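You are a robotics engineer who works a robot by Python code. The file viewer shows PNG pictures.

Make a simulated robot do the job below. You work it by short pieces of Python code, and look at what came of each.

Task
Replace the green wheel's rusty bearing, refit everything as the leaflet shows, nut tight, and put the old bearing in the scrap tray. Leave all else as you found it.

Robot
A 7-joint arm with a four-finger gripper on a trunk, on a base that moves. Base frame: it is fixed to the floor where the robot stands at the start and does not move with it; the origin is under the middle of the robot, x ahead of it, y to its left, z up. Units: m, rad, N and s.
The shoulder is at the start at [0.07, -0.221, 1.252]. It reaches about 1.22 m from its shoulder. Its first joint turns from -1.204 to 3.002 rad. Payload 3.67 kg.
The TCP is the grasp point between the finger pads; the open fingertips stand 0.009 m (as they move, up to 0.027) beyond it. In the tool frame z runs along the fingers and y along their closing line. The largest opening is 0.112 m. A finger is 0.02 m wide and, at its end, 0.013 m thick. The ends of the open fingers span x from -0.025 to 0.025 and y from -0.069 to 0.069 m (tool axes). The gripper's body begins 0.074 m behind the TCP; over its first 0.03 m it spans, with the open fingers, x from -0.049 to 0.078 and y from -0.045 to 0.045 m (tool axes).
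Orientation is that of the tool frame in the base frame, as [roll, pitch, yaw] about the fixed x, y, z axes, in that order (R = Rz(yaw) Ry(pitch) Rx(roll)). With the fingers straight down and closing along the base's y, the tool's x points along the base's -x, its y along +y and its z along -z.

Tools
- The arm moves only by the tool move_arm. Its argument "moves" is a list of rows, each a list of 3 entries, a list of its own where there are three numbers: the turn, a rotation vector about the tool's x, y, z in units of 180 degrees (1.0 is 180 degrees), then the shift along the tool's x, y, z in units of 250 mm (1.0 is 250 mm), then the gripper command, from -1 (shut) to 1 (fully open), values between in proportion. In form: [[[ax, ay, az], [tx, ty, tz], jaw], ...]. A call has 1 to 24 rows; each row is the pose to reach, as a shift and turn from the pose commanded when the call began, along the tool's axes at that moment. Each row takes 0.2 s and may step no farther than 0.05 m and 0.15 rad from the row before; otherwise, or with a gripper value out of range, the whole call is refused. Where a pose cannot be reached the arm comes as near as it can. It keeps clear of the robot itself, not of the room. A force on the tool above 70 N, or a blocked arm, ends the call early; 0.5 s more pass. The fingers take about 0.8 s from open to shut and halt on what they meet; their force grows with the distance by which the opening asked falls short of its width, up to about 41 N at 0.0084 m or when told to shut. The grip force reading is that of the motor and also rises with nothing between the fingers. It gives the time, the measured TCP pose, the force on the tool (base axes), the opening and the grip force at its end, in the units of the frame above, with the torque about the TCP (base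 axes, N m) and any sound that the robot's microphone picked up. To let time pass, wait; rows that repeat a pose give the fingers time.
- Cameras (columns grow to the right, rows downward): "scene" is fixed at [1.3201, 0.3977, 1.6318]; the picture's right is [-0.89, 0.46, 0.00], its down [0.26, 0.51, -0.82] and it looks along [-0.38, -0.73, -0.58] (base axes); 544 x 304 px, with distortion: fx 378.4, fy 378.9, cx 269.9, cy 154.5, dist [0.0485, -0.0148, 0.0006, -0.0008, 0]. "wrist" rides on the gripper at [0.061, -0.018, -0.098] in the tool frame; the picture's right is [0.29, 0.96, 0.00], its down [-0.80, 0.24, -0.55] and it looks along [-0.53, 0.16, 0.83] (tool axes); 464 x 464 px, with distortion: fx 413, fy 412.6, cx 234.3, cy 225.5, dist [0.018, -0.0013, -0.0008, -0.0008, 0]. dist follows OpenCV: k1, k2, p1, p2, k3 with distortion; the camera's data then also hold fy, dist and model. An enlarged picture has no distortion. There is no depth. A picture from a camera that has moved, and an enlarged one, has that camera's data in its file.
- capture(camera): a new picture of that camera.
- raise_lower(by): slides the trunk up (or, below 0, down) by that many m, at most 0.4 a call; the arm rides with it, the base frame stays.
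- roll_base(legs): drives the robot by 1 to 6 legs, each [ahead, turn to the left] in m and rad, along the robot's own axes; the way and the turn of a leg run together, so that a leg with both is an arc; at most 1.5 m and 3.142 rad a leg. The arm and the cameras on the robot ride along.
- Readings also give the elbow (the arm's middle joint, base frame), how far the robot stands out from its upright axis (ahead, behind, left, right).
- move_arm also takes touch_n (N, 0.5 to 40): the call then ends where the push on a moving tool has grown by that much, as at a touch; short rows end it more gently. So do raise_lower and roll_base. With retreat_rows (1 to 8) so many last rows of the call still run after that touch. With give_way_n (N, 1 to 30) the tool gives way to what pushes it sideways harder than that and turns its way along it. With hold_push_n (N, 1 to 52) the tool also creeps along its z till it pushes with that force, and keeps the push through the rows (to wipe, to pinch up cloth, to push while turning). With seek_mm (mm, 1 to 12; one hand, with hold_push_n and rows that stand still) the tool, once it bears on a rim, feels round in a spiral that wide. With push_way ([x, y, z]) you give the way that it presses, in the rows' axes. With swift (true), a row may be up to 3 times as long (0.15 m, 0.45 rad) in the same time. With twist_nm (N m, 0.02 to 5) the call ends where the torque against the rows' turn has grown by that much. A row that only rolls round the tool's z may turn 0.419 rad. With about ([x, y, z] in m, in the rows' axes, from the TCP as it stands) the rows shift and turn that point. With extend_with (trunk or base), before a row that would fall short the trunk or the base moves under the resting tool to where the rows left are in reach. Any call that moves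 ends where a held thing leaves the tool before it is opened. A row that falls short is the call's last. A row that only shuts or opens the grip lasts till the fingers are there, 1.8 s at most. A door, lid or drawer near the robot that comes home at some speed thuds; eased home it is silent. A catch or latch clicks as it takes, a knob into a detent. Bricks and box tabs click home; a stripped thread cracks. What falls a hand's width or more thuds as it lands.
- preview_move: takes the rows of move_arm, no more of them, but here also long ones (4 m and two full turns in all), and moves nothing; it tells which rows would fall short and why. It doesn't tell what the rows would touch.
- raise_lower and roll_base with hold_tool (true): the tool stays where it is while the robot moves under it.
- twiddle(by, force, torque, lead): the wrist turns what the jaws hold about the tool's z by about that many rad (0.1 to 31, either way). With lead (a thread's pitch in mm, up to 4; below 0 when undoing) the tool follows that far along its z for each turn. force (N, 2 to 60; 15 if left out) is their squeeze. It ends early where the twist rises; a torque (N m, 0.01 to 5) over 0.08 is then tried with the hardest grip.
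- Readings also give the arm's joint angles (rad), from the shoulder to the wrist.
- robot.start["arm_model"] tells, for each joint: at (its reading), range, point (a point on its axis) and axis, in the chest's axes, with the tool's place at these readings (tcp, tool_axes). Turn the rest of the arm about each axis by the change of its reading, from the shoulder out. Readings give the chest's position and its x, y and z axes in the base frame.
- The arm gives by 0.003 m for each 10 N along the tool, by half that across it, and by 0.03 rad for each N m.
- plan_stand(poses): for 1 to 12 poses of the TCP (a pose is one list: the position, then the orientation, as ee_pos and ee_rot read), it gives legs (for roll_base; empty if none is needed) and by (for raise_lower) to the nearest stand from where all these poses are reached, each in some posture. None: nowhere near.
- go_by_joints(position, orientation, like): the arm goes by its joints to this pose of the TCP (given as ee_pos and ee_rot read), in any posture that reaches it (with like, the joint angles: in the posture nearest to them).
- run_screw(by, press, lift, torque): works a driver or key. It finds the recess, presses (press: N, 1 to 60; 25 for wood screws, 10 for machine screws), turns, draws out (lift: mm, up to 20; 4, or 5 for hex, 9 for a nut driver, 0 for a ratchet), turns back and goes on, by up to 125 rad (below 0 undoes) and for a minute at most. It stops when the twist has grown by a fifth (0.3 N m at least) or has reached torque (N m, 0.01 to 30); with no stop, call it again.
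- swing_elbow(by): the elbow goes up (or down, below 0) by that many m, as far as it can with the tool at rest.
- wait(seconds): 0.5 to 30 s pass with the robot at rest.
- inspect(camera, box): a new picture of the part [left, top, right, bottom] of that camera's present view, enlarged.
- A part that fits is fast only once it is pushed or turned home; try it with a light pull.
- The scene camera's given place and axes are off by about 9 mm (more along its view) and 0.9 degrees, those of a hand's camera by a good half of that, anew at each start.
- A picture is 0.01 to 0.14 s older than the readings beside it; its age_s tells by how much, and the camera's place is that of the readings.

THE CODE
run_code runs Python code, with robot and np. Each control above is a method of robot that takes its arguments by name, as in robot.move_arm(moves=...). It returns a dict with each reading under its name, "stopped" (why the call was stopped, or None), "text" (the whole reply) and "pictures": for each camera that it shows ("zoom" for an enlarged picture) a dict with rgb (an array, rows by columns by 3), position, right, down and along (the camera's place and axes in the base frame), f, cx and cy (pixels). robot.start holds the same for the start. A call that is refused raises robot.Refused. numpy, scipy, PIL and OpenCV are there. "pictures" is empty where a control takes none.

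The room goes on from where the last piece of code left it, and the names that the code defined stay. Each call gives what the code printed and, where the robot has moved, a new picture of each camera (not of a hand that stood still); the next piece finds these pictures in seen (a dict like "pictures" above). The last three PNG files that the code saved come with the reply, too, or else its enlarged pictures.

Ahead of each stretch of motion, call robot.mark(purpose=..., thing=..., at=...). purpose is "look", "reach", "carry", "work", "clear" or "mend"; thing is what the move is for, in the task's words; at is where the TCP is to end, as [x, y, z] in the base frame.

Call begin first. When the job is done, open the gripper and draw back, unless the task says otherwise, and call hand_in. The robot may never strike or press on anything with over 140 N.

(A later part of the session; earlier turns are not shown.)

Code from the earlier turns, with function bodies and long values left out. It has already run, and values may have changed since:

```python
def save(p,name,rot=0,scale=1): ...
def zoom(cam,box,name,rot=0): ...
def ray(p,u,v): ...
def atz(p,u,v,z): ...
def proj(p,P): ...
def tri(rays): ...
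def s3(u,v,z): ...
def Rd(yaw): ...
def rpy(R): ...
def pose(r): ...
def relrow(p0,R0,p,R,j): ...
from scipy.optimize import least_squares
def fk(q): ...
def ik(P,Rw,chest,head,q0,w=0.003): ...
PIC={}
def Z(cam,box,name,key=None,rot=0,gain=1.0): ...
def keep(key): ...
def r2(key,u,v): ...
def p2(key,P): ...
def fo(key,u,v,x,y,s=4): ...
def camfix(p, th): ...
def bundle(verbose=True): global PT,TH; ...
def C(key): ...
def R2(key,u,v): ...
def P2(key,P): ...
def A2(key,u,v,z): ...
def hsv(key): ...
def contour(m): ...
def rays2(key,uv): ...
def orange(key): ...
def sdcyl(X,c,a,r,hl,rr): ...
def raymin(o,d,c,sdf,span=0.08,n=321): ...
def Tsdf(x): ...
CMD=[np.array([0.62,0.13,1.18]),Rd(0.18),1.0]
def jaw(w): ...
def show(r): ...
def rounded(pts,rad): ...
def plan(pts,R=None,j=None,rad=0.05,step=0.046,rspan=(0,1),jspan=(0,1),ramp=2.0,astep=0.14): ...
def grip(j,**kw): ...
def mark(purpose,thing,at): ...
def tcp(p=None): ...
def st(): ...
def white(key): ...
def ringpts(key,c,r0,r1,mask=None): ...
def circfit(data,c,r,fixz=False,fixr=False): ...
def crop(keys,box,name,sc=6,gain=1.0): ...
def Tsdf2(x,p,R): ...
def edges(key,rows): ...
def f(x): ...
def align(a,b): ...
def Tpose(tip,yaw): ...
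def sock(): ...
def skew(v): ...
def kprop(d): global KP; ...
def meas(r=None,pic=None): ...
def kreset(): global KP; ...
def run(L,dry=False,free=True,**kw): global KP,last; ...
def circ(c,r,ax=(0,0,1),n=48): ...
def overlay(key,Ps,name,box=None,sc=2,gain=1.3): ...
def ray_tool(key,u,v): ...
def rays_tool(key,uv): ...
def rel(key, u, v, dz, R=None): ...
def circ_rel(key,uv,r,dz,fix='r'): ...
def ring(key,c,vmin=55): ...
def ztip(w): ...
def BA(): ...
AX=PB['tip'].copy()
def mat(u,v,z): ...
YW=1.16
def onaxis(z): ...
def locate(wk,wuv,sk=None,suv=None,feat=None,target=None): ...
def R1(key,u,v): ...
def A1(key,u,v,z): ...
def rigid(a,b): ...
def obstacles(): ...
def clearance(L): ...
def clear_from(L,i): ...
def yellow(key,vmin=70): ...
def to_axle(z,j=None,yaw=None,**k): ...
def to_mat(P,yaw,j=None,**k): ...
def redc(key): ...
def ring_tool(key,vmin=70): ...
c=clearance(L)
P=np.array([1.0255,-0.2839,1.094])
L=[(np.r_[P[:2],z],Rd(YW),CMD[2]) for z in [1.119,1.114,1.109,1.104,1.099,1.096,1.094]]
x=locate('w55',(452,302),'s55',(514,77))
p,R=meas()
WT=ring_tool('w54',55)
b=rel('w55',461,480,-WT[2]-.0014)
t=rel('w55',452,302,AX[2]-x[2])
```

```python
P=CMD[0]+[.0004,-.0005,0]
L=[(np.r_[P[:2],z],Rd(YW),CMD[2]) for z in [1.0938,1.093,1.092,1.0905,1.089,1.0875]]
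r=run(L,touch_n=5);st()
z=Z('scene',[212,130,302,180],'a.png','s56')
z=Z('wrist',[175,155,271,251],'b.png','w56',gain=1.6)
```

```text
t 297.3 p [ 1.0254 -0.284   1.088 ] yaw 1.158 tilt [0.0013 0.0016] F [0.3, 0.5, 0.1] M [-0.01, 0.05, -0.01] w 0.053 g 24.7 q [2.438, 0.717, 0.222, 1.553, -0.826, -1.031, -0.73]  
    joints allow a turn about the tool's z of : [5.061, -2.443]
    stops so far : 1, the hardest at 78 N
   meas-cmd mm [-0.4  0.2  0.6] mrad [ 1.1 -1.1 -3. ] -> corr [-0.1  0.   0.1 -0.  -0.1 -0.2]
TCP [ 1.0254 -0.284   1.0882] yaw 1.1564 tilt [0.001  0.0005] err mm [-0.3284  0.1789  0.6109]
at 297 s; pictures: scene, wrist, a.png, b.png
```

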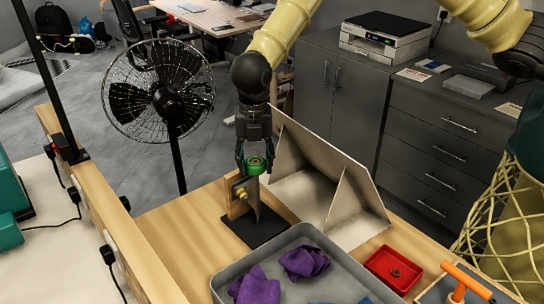

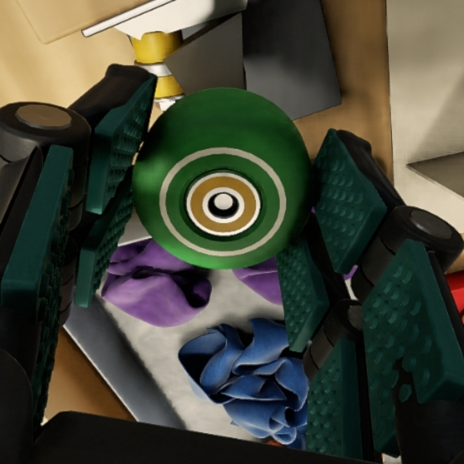

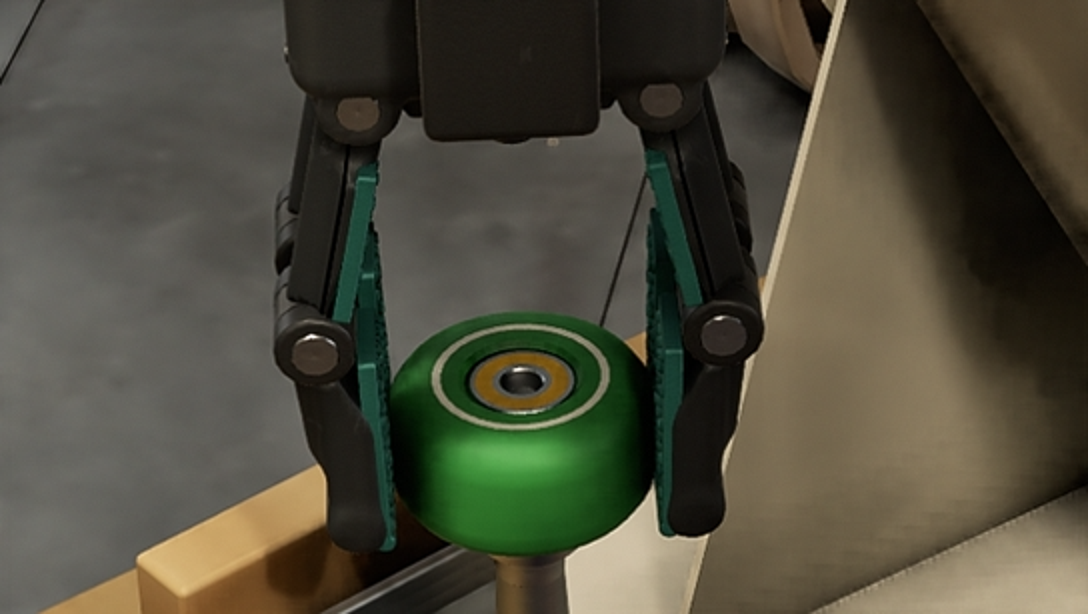

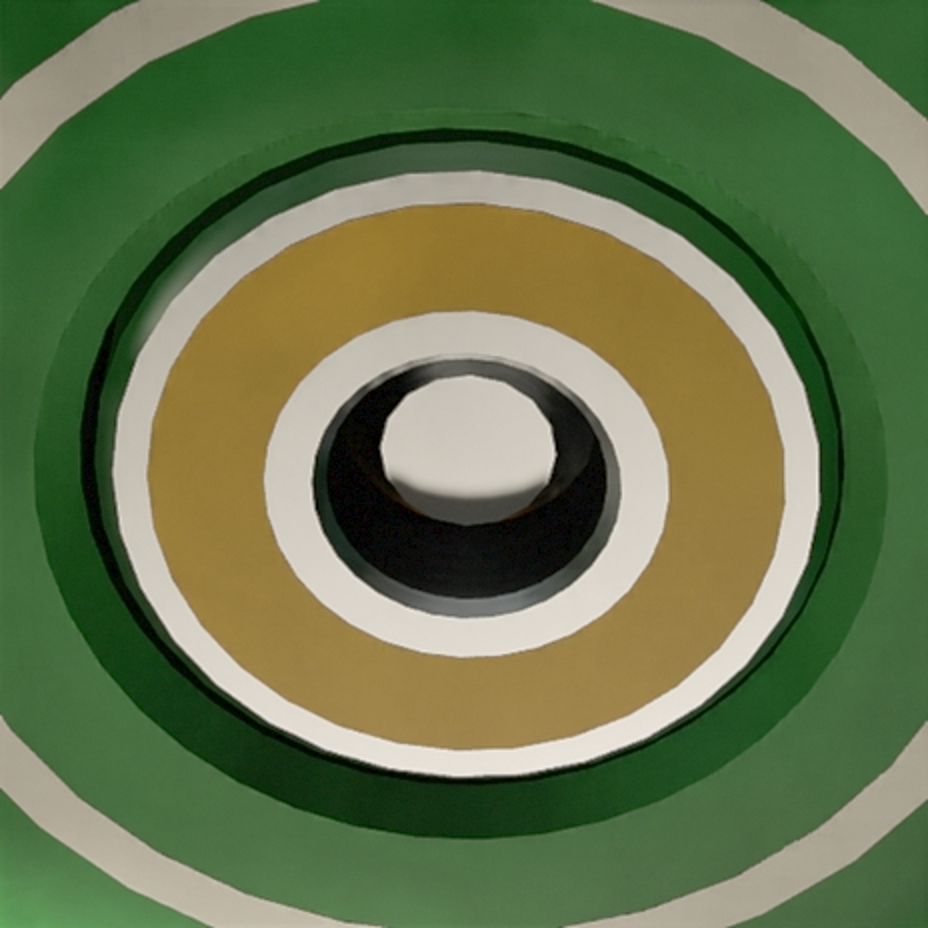

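```python
P=CMD[0]+[-.00015,.0001,0]
L=[(np.r_[P[:2],z],Rd(YW),CMD[2]) for z in [1.086,1.084,1.082,1.080,1.078,1.0765,1.075,1.0735,1.072,1.0705]]
r=run(L,touch_n=8);st()
z=Z('scene',[212,138,302,188],'a.png','s57')
z=Z('wrist',[120,120,340,340],'b.png','w57',gain=1.4)
crop(['s20','s57'],[380,250,670,530],'c.png',4,1.2)
```

```text
t 299.2 p [ 1.0266 -0.2851  1.0806] yaw 1.158 tilt [0.0013 0.0016] F [-0.8, 1.2, 2.1] M [0.02, 0.06, -0.03] w 0.053 g 24.5 q [2.426, 0.717, 0.22, 1.55, -0.824, -1.023, -0.733] STOP stopped in row 7: the force on the tool changed by as much as was asked; the commanded pose now lies on the row's line, as far along as the tool got
    joints allow a turn about the tool's z of : [5.061, -2.443]
    stops so far : 1, the hardest at 78 N
    stopped in row 7 : the force on the tool changed by as much as was asked; the commanded pose now lies on the row's line, as far along as the tool got
   meas-cmd mm [ 0.5 -0.6 -0. ] mrad [ 2.3 -0.2 -2.1] -> corr [ 0.1 -0.1 -0.   0.2 -0.  -0.6]
TCP [ 1.0255 -0.2843  1.0811] yaw 1.1583 tilt [-0.0009  0.003 ] err mm [-0.1917 -0.0235  0.2429]
at 299 s; pictures: scene, wrist, a.png, b.png, c.png
```

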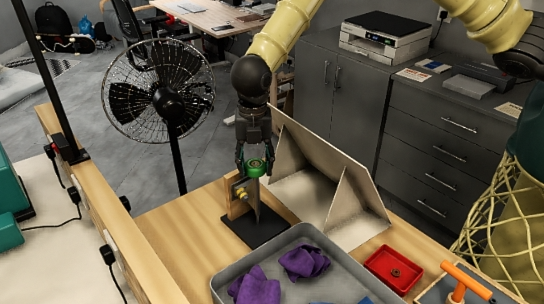

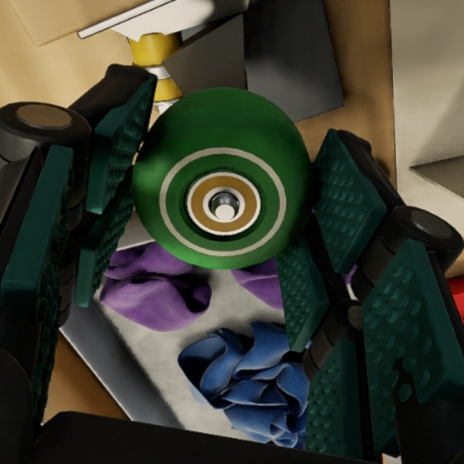

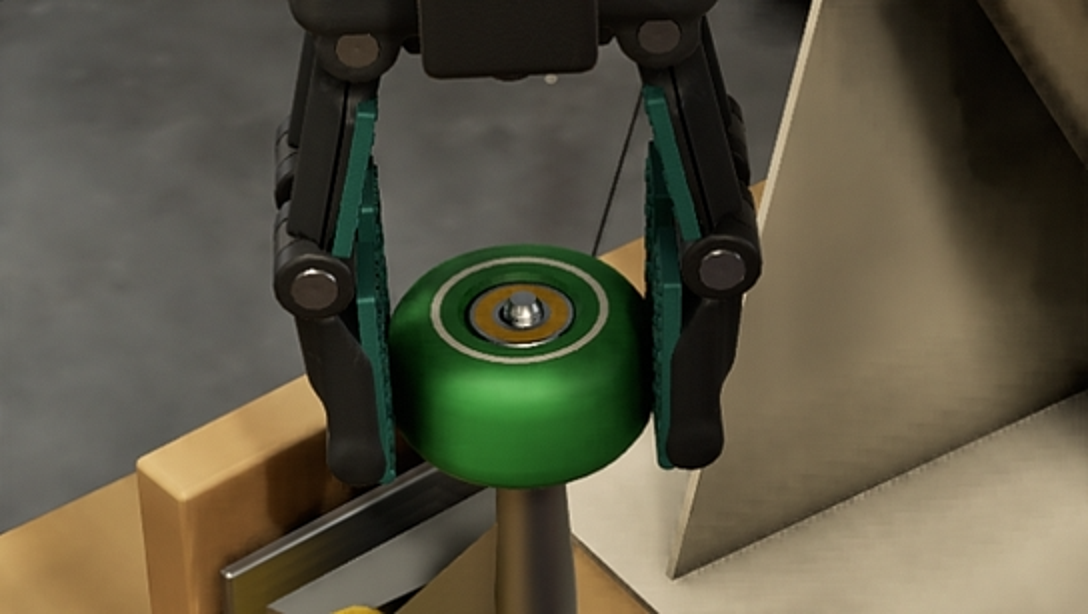

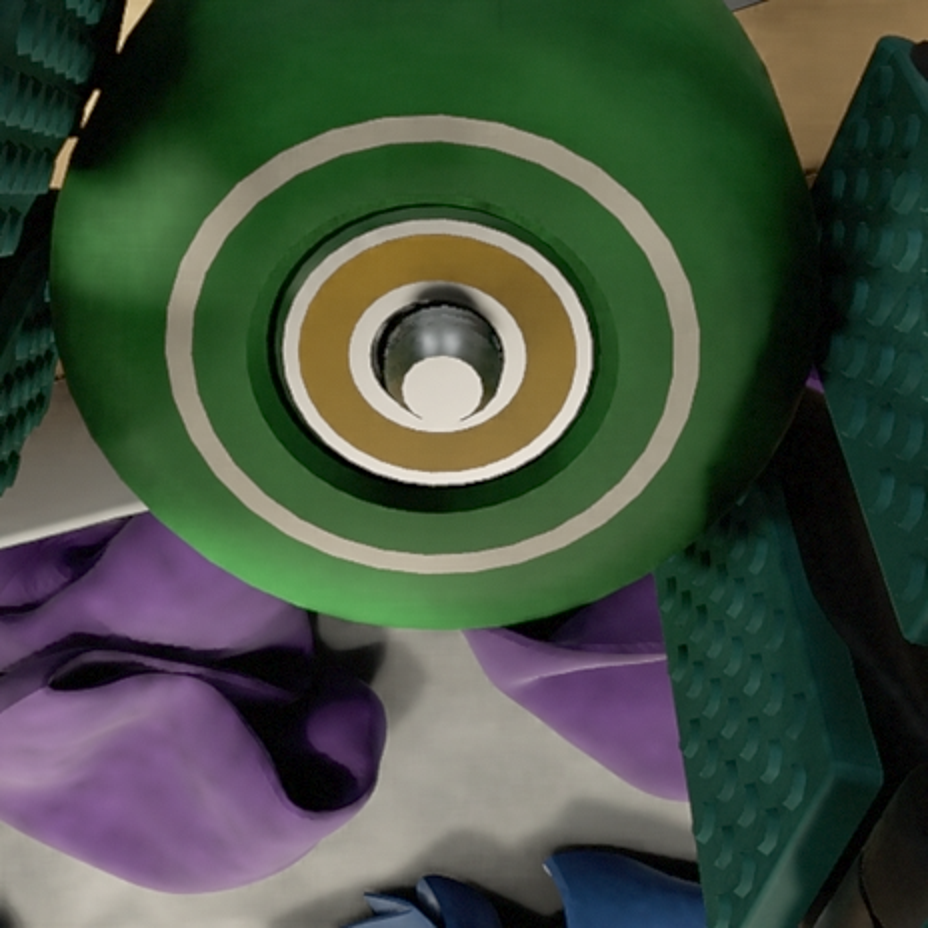

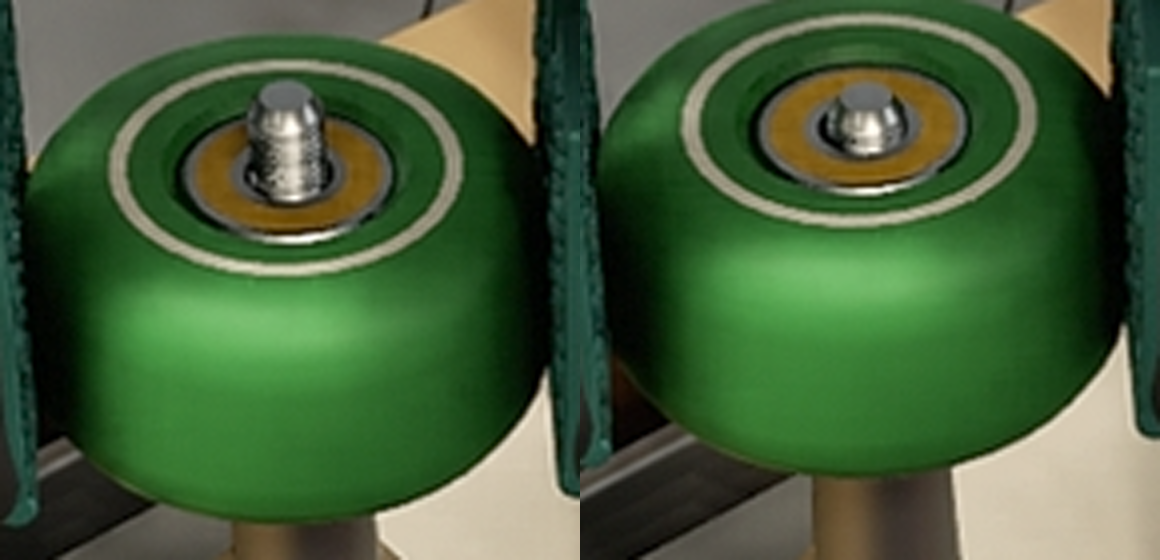

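```python
P=CMD[0]+[-.0006,.00035,0]
L=[(np.r_[P[:2],z],Rd(YW),CMD[2]) for z in [1.0812,1.0812,1.0805,1.0795,1.078,1.0765,1.075,1.0735,1.072,1.0705]]
r=run(L,touch_n=9);st()
z=Z('scene',[212,138,302,188],'a.png','s57')
z=Z('wrist',[120,120,340,340],'b.png','w57',gain=1.4)
crop(['s20','s57'],[380,250,670,530],'c.png',4,1.2)
```

```text
t 301.9 p [ 1.0262 -0.2834  1.0748] yaw 1.158 tilt [0.0032 0.0008] F [0.6, 0.6, 2.2] M [0.01, -0.03, 0.01] w 0.053 g 23.8 q [2.421, 0.714, 0.216, 1.555, -0.826, -1.009, -0.73] STOP stopped in row 10: the force on the tool changed by as much as was asked; the commanded pose now lies on the row's line, as far along as the tool got
    joints allow a turn about the tool's z of : [5.061, -2.443]
    stops so far : 1, the hardest at 78 N
    stopped in row 10 : the force on the tool changed by as much as was asked; the commanded pose now lies on the row's line, as far along as the tool got
   meas-cmd mm [ 0.9  0.9 -0. ] mrad [ 0.4 -2.7 -3.1] -> corr [ 0.3  0.2 -0.   0.1 -0.4 -1.2]
TCP [ 1.0258 -0.2827  1.0754] yaw 1.1563 tilt [ 0.0022 -0.0001] err mm [0.3941 0.9607 0.3058]
at 302 s; pictures: scene, wrist, a.png, b.png, c.png
```

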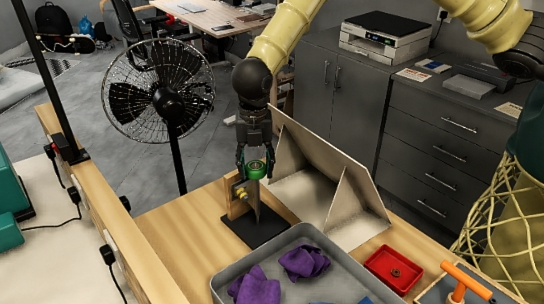

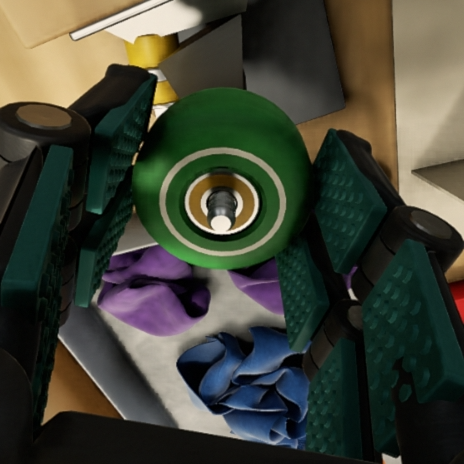

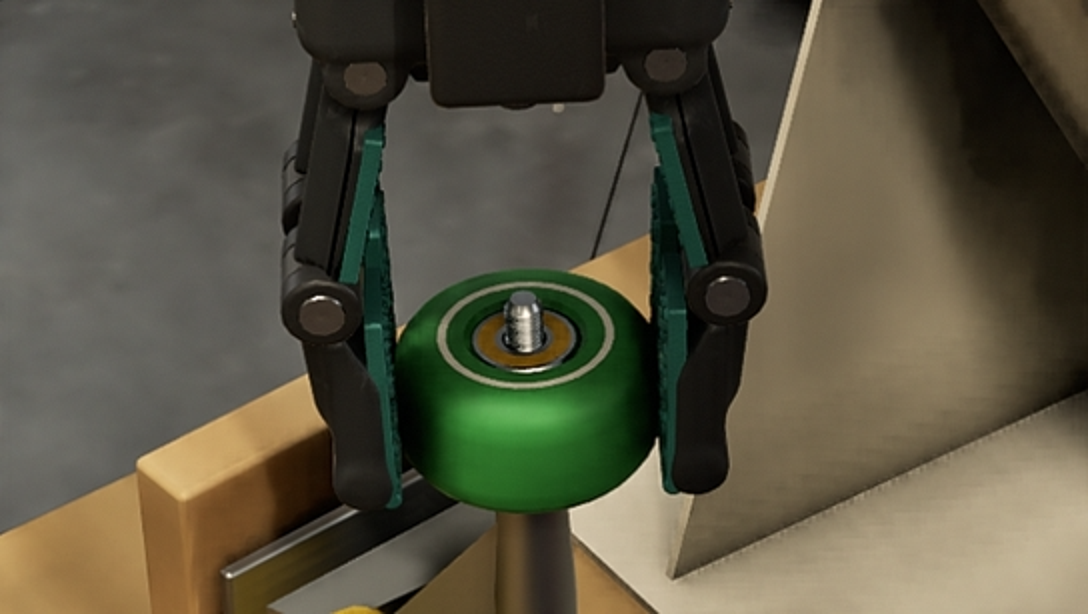

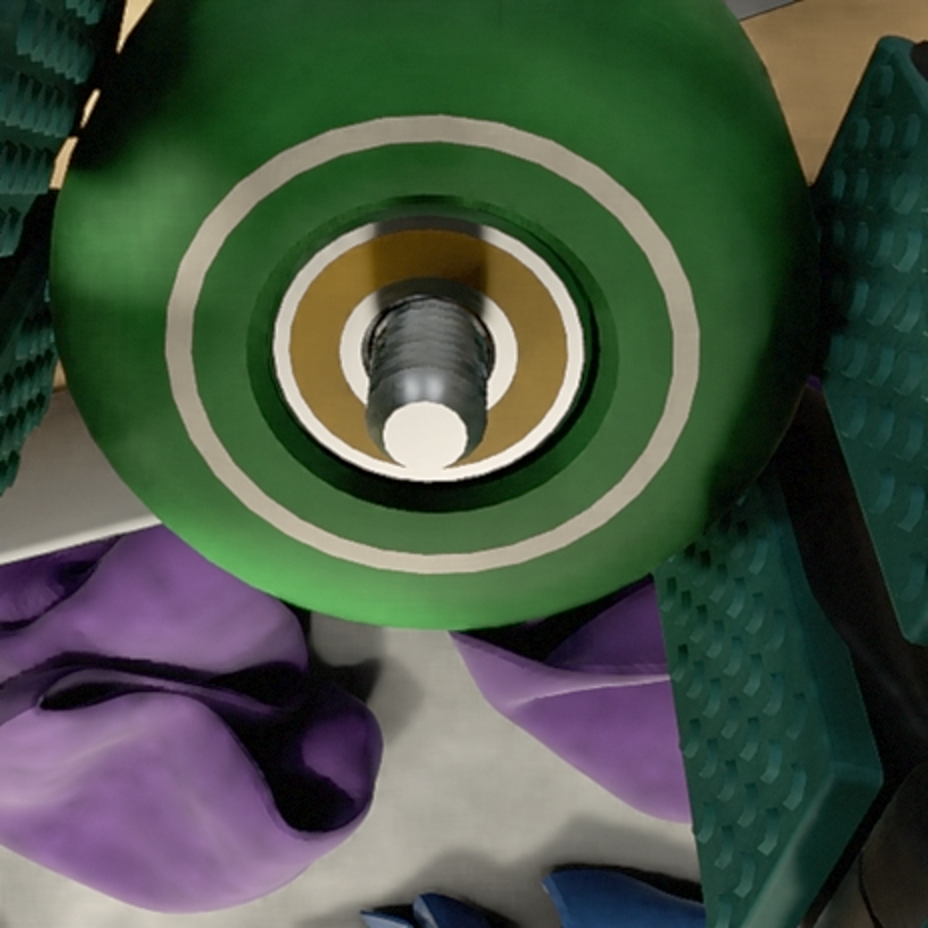

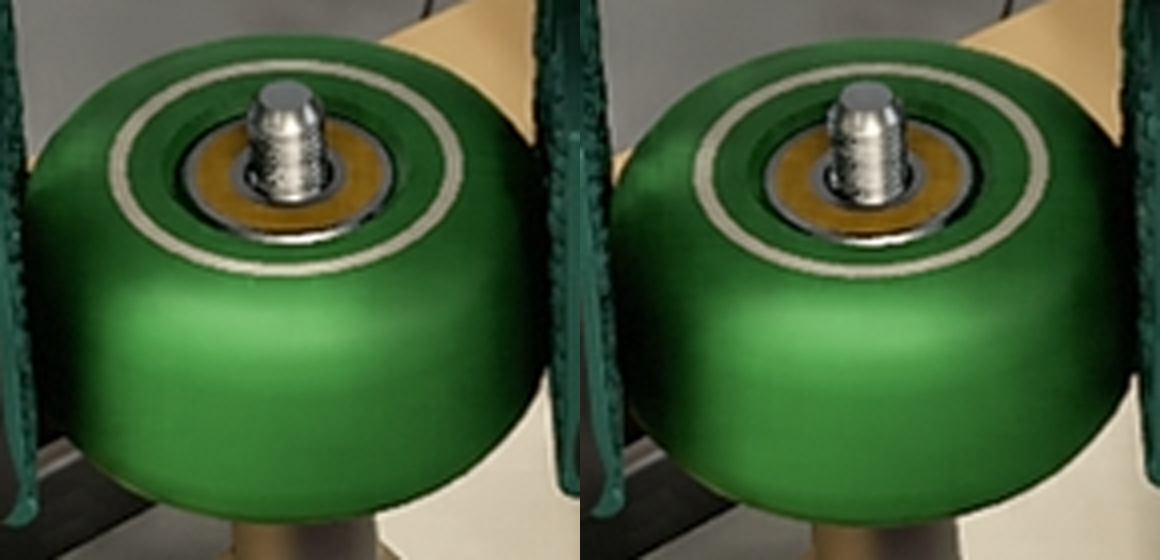

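```python
p,R=meas(pic=PIC['w45n'])
cs=np.array([rel('w45n',u,v,.8775-p[2]) for u,v in [(403,406),(597,454),(650,603),(517,704),(330,661),(268,513)]]);d=cs-cs.mean(0)
NUT=cs.mean(0)+p;a=np.mean(np.arctan2(d[:,1],d[:,0])%(np.pi/3));print(NUT,np.degrees(a),np.linalg.norm(d,axis=1))
YNM=a+np.pi/2;print(YNM)
mark('clear','green wheel',onaxis(1.15))
r=grip(jaw(.066))
L=to_mat(np.r_[NUT[:2],.918],YNM,jaw(.028),jspan=(.3,.7));run(L,dry=True);c=clearance(L)
if min(c['leaflet'],c['Tbar'])>.015:
    mark('reach','axle nut',np.r_[NUT[:2],.8975])
    r=run(L);st()
    z=Z('wrist',[165,85,285,205],'a.png','w58',gain=1.3)
    z=Z('scene',[212,128,302,178],'b.png','s58')
    crop(['s18','s58'],[380,370,670,610],'b.png',4,1.2)
```

```text
[0.6739 0.1641 0.8775] 9.869510636376301 [0.0075 0.0074 0.0074 0.0075 0.0075 0.0075]
1.7430517829602639
t 302.6 p [ 1.0252 -0.2827  1.0729] yaw 1.158 tilt [0.0013 0.0016] F [-0.8, -1.2, -0.1] M [-0.03, 0.02, 0.01] w 0.0663 g 0.0 q [2.421, 0.714, 0.215, 1.557, -0.826, -1.009, -0.728]  
    mean force : [0.29, 0.44, 0.56]
    joints allow a turn about the tool's z of : [5.061, -2.443]
    stops so far : 1, the hardest at 78 N
   meas-cmd mm [-0.4  1.5 -0.8] mrad [ 1.4  0.2 -1.3] -> corr [-0.1  0.3 -0.4  0.2  0.  -0.4]
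23 every row is in reach
clearance {'leaflet': 0.038, 'Tbar': 0.028, 'axle': -0.004, 'bin': 0.136}
t 308.3 p [0.6746 0.1651 0.9194] yaw 1.744 tilt [-0.0055 -0.001 ] F [-0.2, -0.2, 0.2] M [0.0, 0.01, 0.0] w 0.0273 g 0.1 q [2.327, -0.096, 0.468, 2.142, -0.899, -0.349, -0.23]  
    joints allow a turn about the tool's z of : [1.571, -3.142]
    stops so far : 1, the hardest at 78 N
   meas-cmd mm [0.5 1.2 1.6] mrad [-1.4  5.   1.6] -> corr [ 0.4  0.7  1.   0.9  1.1 -1.3]
TCP [0.6742 0.1654 0.9197] yaw 1.7457 tilt [-0.0044 -0.0019] err mm [-0.1017  0.5884  0.6838]
at 308 s; pictures: scene, wrist, a.png, b.png
```

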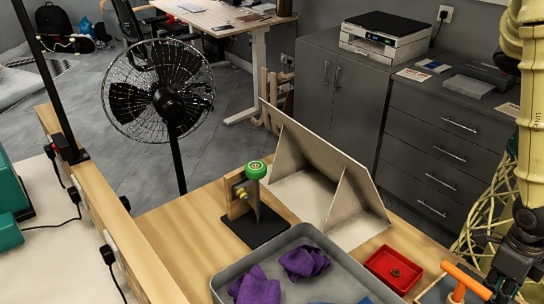

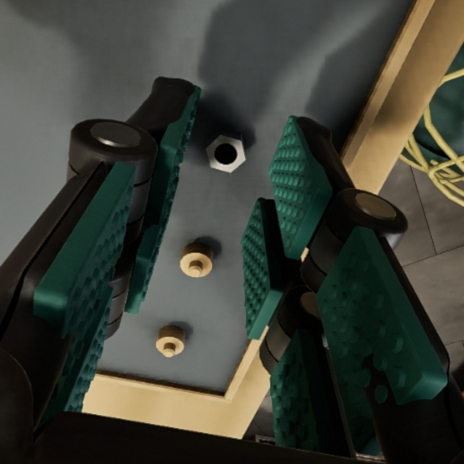

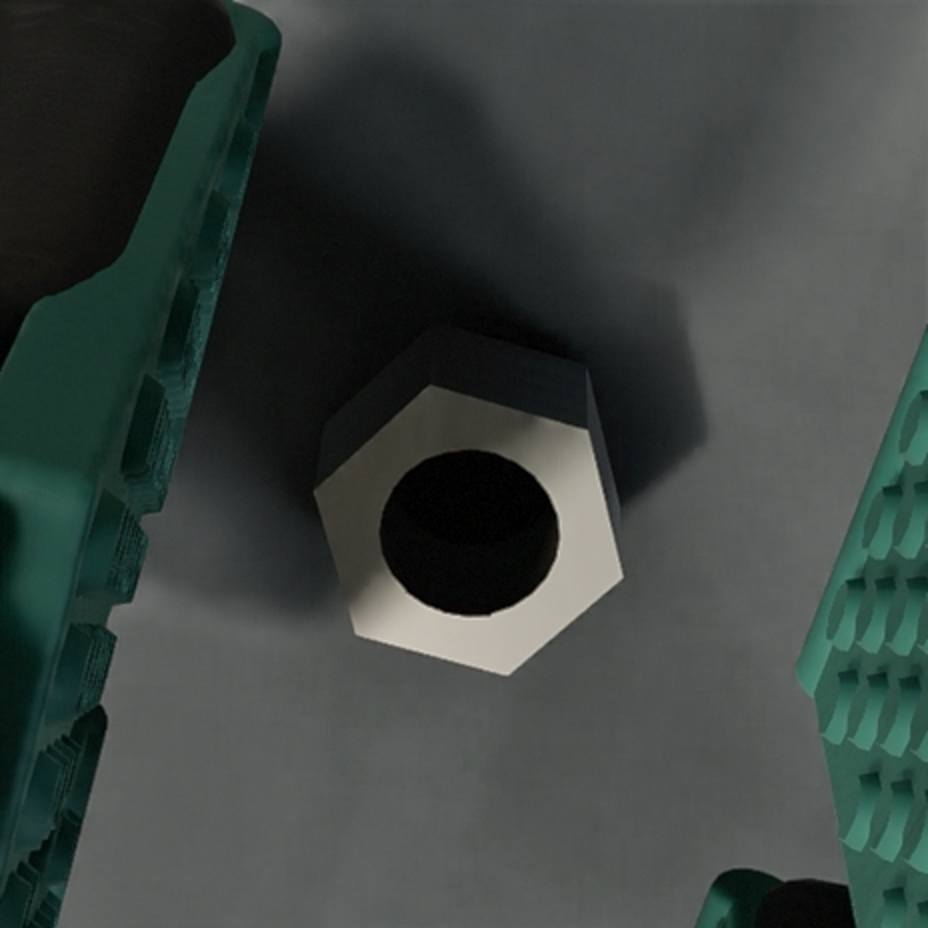

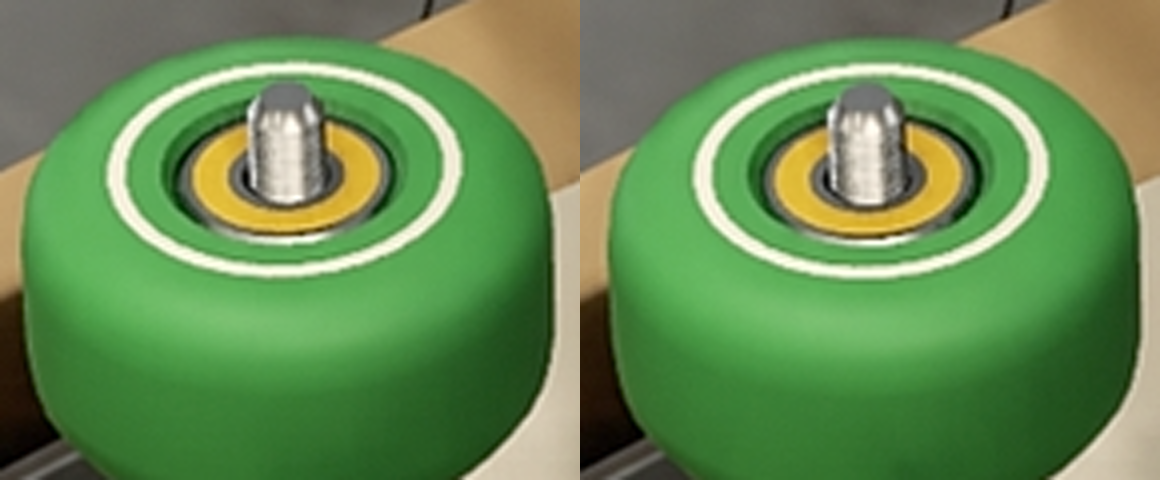

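```python
p,R=meas()
cs=np.array([rel('w58',u,v,.8775-p[2]) for u,v in [(431,385),(588,430),(624,576),(508,677),(355,635),(313,492)]]);d=cs-cs.mean(0);t=cs.mean(0)
a=np.mean(np.arctan2(d[:,1],d[:,0])%(np.pi/3));print(t,np.degrees(a),np.linalg.norm(d,axis=1));YNM=a+np.pi/2
P=np.r_[(CMD[0][:2]+p[:2])/2+t[:2],.8973];print(P)
r=run(plan([P+[0,0,.014],P],Rd(YNM),jaw(.018),rad=.005,step=.008));st()
z=Z('wrist',[150,110,310,270],'a.png','w59',gain=1.5)
```

```text
[-0.0006 -0.0003 -0.0421] 10.073209192878965 [0.0075 0.0075 0.0075 0.0076 0.0075 0.0075]
[0.6738 0.1647 0.8973]
t 309.6 p [0.6721 0.1632 0.8974] yaw 1.745 tilt [-0.0055 -0.001 ] F [-0.4, 0.4, -0.3] M [0.05, -0.03, 0.0] w 0.0183 g 0.1 q [2.299, -0.134, 0.438, 2.135, -0.911, -0.3, -0.213]  
    joints allow a turn about the tool's z of : [1.396, -3.142]
    stops so far : 1, the hardest at 78 N
   meas-cmd mm [-2.  -1.1  0.1] mrad [-0.6  5.5 -1.3] -> corr [-0.8 -0.5  0.1 -0.3  0.8  1.2]
TCP [0.6715 0.1641 0.8974] yaw 1.7461 tilt [-0.0055 -0.0002] err mm [-1.4663 -0.0896  0.0483]
at 310 s; pictures: scene, wrist, a.png
```

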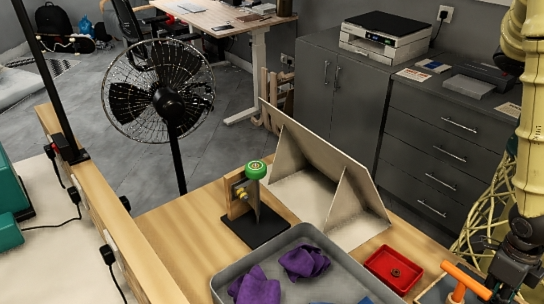

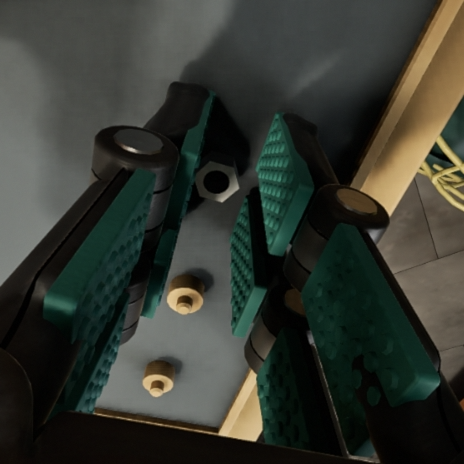

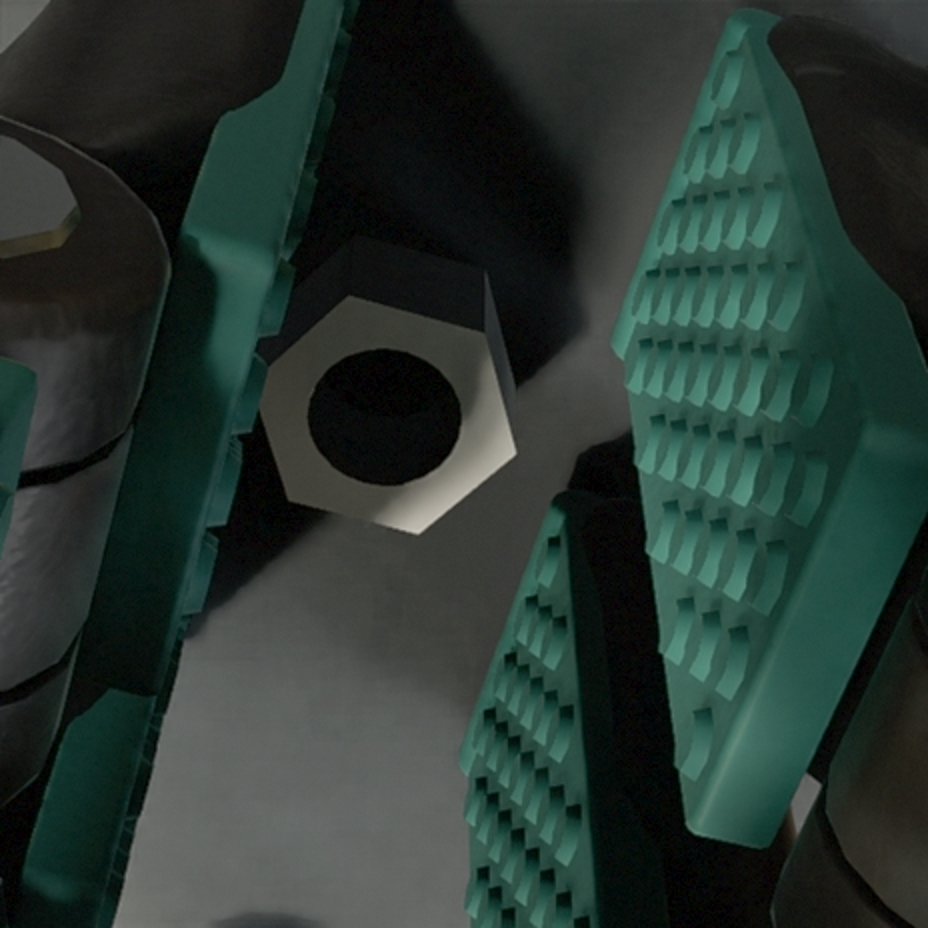

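```python
p,R=meas();t=rel('w59',385,417,.8775-p[2]);print(t,R.T@t)
P=CMD[0]+np.r_[t[:2]*.7,0]
r=run([(P,Rd(YNM),jaw(.018)),(P,Rd(YNM),jaw(.015)),(P,Rd(YNM),jaw(.005))],free=False)
z=Z('wrist',[150,110,310,270],'a.png','w60',gain=1.5)
```

```text
[ 0.0019  0.0003 -0.0199] [ 0.     -0.002   0.0199]
t 310.7 p [0.6741 0.164  0.8979] yaw 1.745 tilt [ 0.0001 -0.004 ] F [0.3, 0.6, -0.1] M [-0.02, -0.04, -0.03] w 0.0092 g 28.8 q [2.302, -0.143, 0.436, 2.133, -0.911, -0.298, -0.208]  
    mean force : [0.13, -0.11, -0.27]
    joints allow a turn about the tool's z of : [1.396, -3.142]
    stops so far : 1, the hardest at 78 N
   meas-cmd mm [-0.8  0.1  0.9]
at 311 s; pictures: scene, wrist, a.png
```

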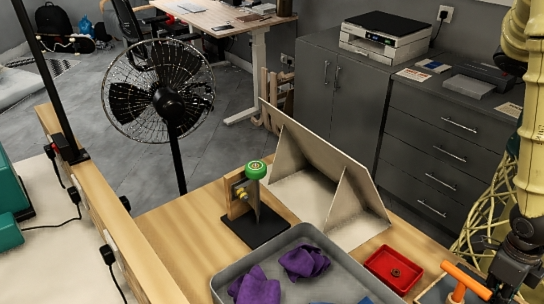

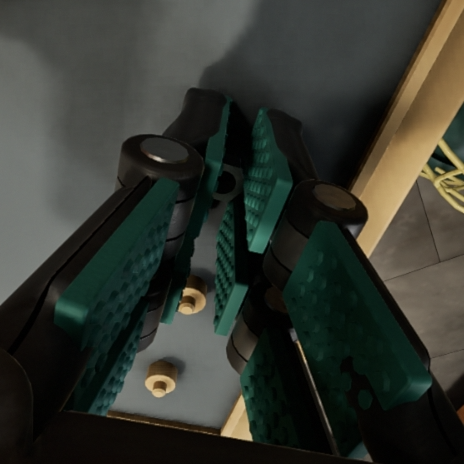

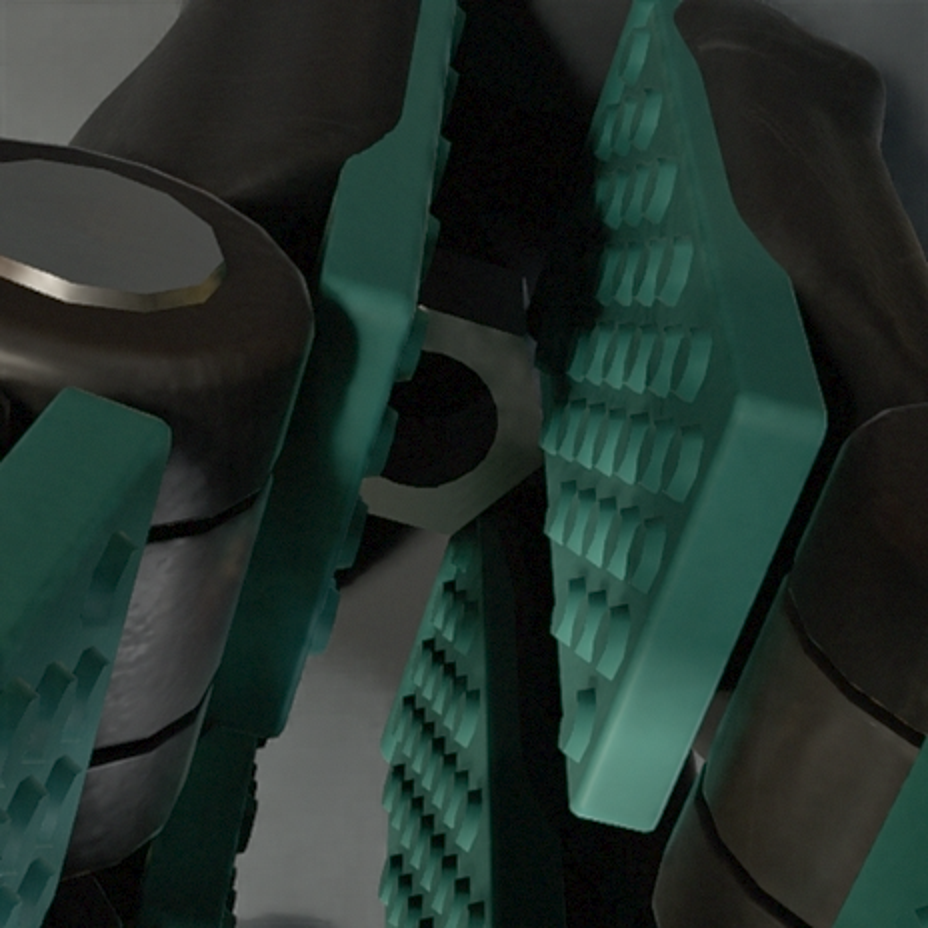

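```python
L=to_axle(1.1135);run(L,dry=True);c=clearance(L)
if min(c['leaflet'],c['Tbar'])>.015:
    mark('carry','axle nut onto the axle',onaxis(1.103))
    r=run(L);st()
    z=Z('scene',[212,124,302,174],'a.png','s61')
    z=Z('wrist',[160,105,280,225],'b.png','w61',gain=1.5)
```

```text
22 every row is in reach
clearance {'leaflet': 0.038, 'Tbar': 0.022, 'axle': 0.003, 'bin': 0.139}
t 315.7 p [ 1.0246 -0.2855  1.1125] yaw 1.159 tilt [-0.0017 -0.0025] F [-0.2, 0.7, 0.2] M [-0.02, -0.01, 0.01] w 0.0092 g 27.6 q [2.471, 0.702, 0.206, 1.546, -0.799, -1.061, -0.747]  
    joints allow a turn about the tool's z of : [4.887, -2.443]
    stops so far : 1, the hardest at 78 N
   meas-cmd mm [-0.3  0.4 -0.5] mrad [-2.7  1.3 -1.4] -> corr [-0.1  0.1 -0.1 -0.1  0.2 -0.1]
TCP [ 1.0247 -0.2837  1.1135] yaw 1.1585 tilt [-0.0009 -0.0028] err mm [-0.2076  1.2226  0.1431]
at 316 s; pictures: scene, wrist, a.png, b.png
```

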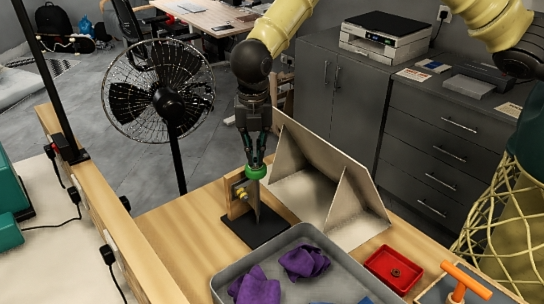

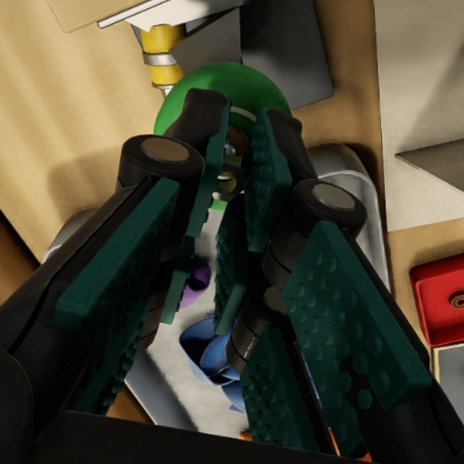

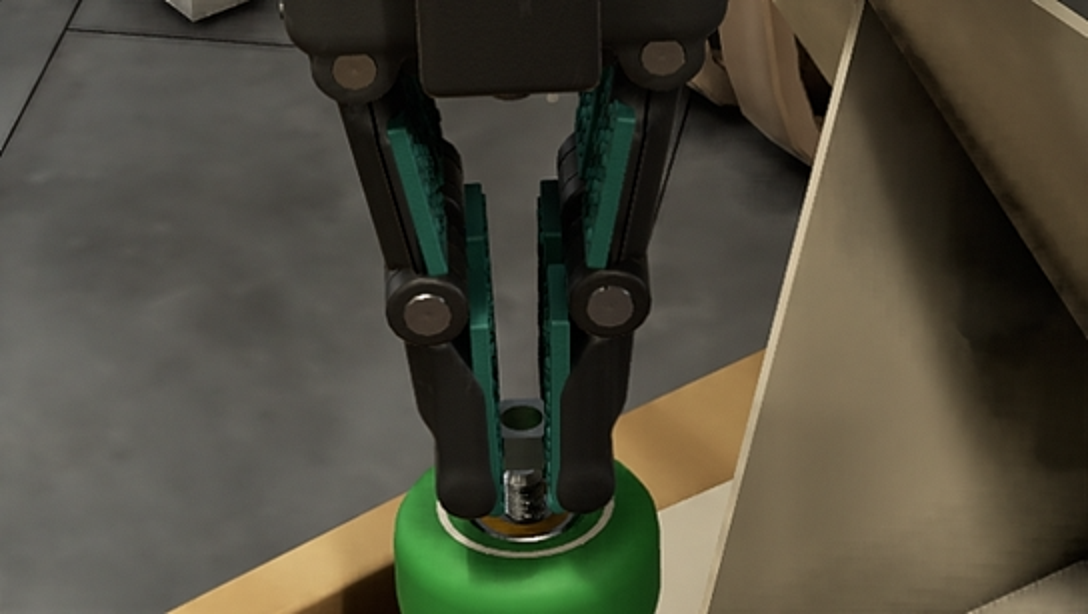

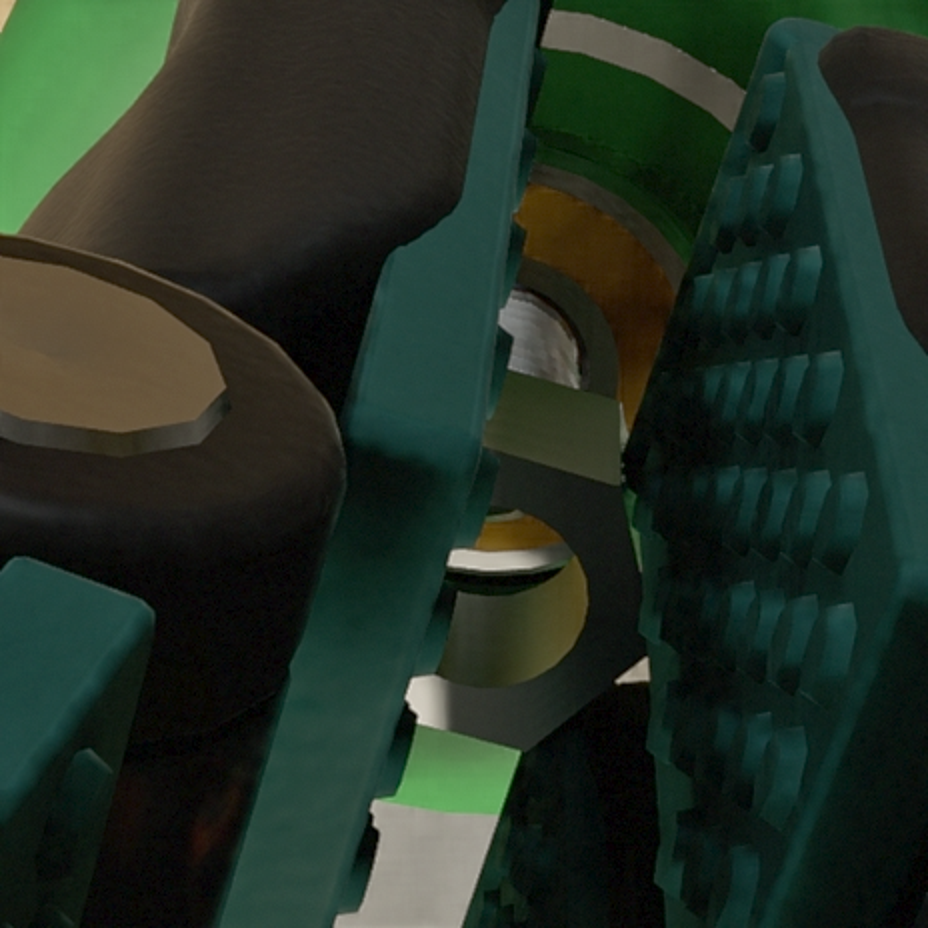

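```python
x=locate('w61',(488,370),'s61',(507.5,65),target=onaxis(1.070))
P=CMD[0]+np.r_[(AX-x)[:2]*.5+(AX-CMD[0])[:2]*.5,0]
L=[(np.r_[P[:2],z],Rd(YW),CMD[2]) for z in [1.1115,1.1095,1.108,1.1065,1.105,1.1035,1.102,1.1005,1.099]]
r=run(L,touch_n=4);st()
z=Z('scene',[212,128,302,178],'a.png','s62')
z=Z('wrist',[150,110,310,270],'b.png','w62',gain=1.5)
crop(['s14','s62'],[440,350,610,520],'c.png',7,1.5)
```

```text
TCP [ 1.0246 -0.2846  1.1127] to axle mm [ 0.3265 -0.4202] cmd [ 1.0249 -0.285   1.1134]
t 317.4 p [ 1.0258 -0.2869  1.1073] yaw 1.159 tilt [-0.0013 -0.0016] F [1.3, 1.6, 1.1] M [0.06, -0.02, 0.02] w 0.0092 g 28.3 q [2.468, 0.703, 0.202, 1.548, -0.799, -1.052, -0.749] STOP stopped in row 6: the force on the tool changed by as much as was asked; the commanded pose now lies on the row's line, as far along as the tool got
    joints allow a turn about the tool's z of : [5.061, -2.443]
    stops so far : 1, the hardest at 78 N
    stopped in row 6 : the force on the tool changed by as much as was asked; the commanded pose now lies on the row's line, as far along as the tool got
   meas-cmd mm [ 0.4 -1.8  0. ] mrad [-2.5  0.8 -0.9] -> corr [ 0.1 -0.5  0.  -0.1  0.2 -0.4]
TCP [ 1.0252 -0.2871  1.1082] yaw 1.1596 tilt [-0.0003 -0.0034] err mm [ 0.0212 -1.4181  0.4458]
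at 317 s; pictures: scene, wrist, a.png, b.png, c.png
```

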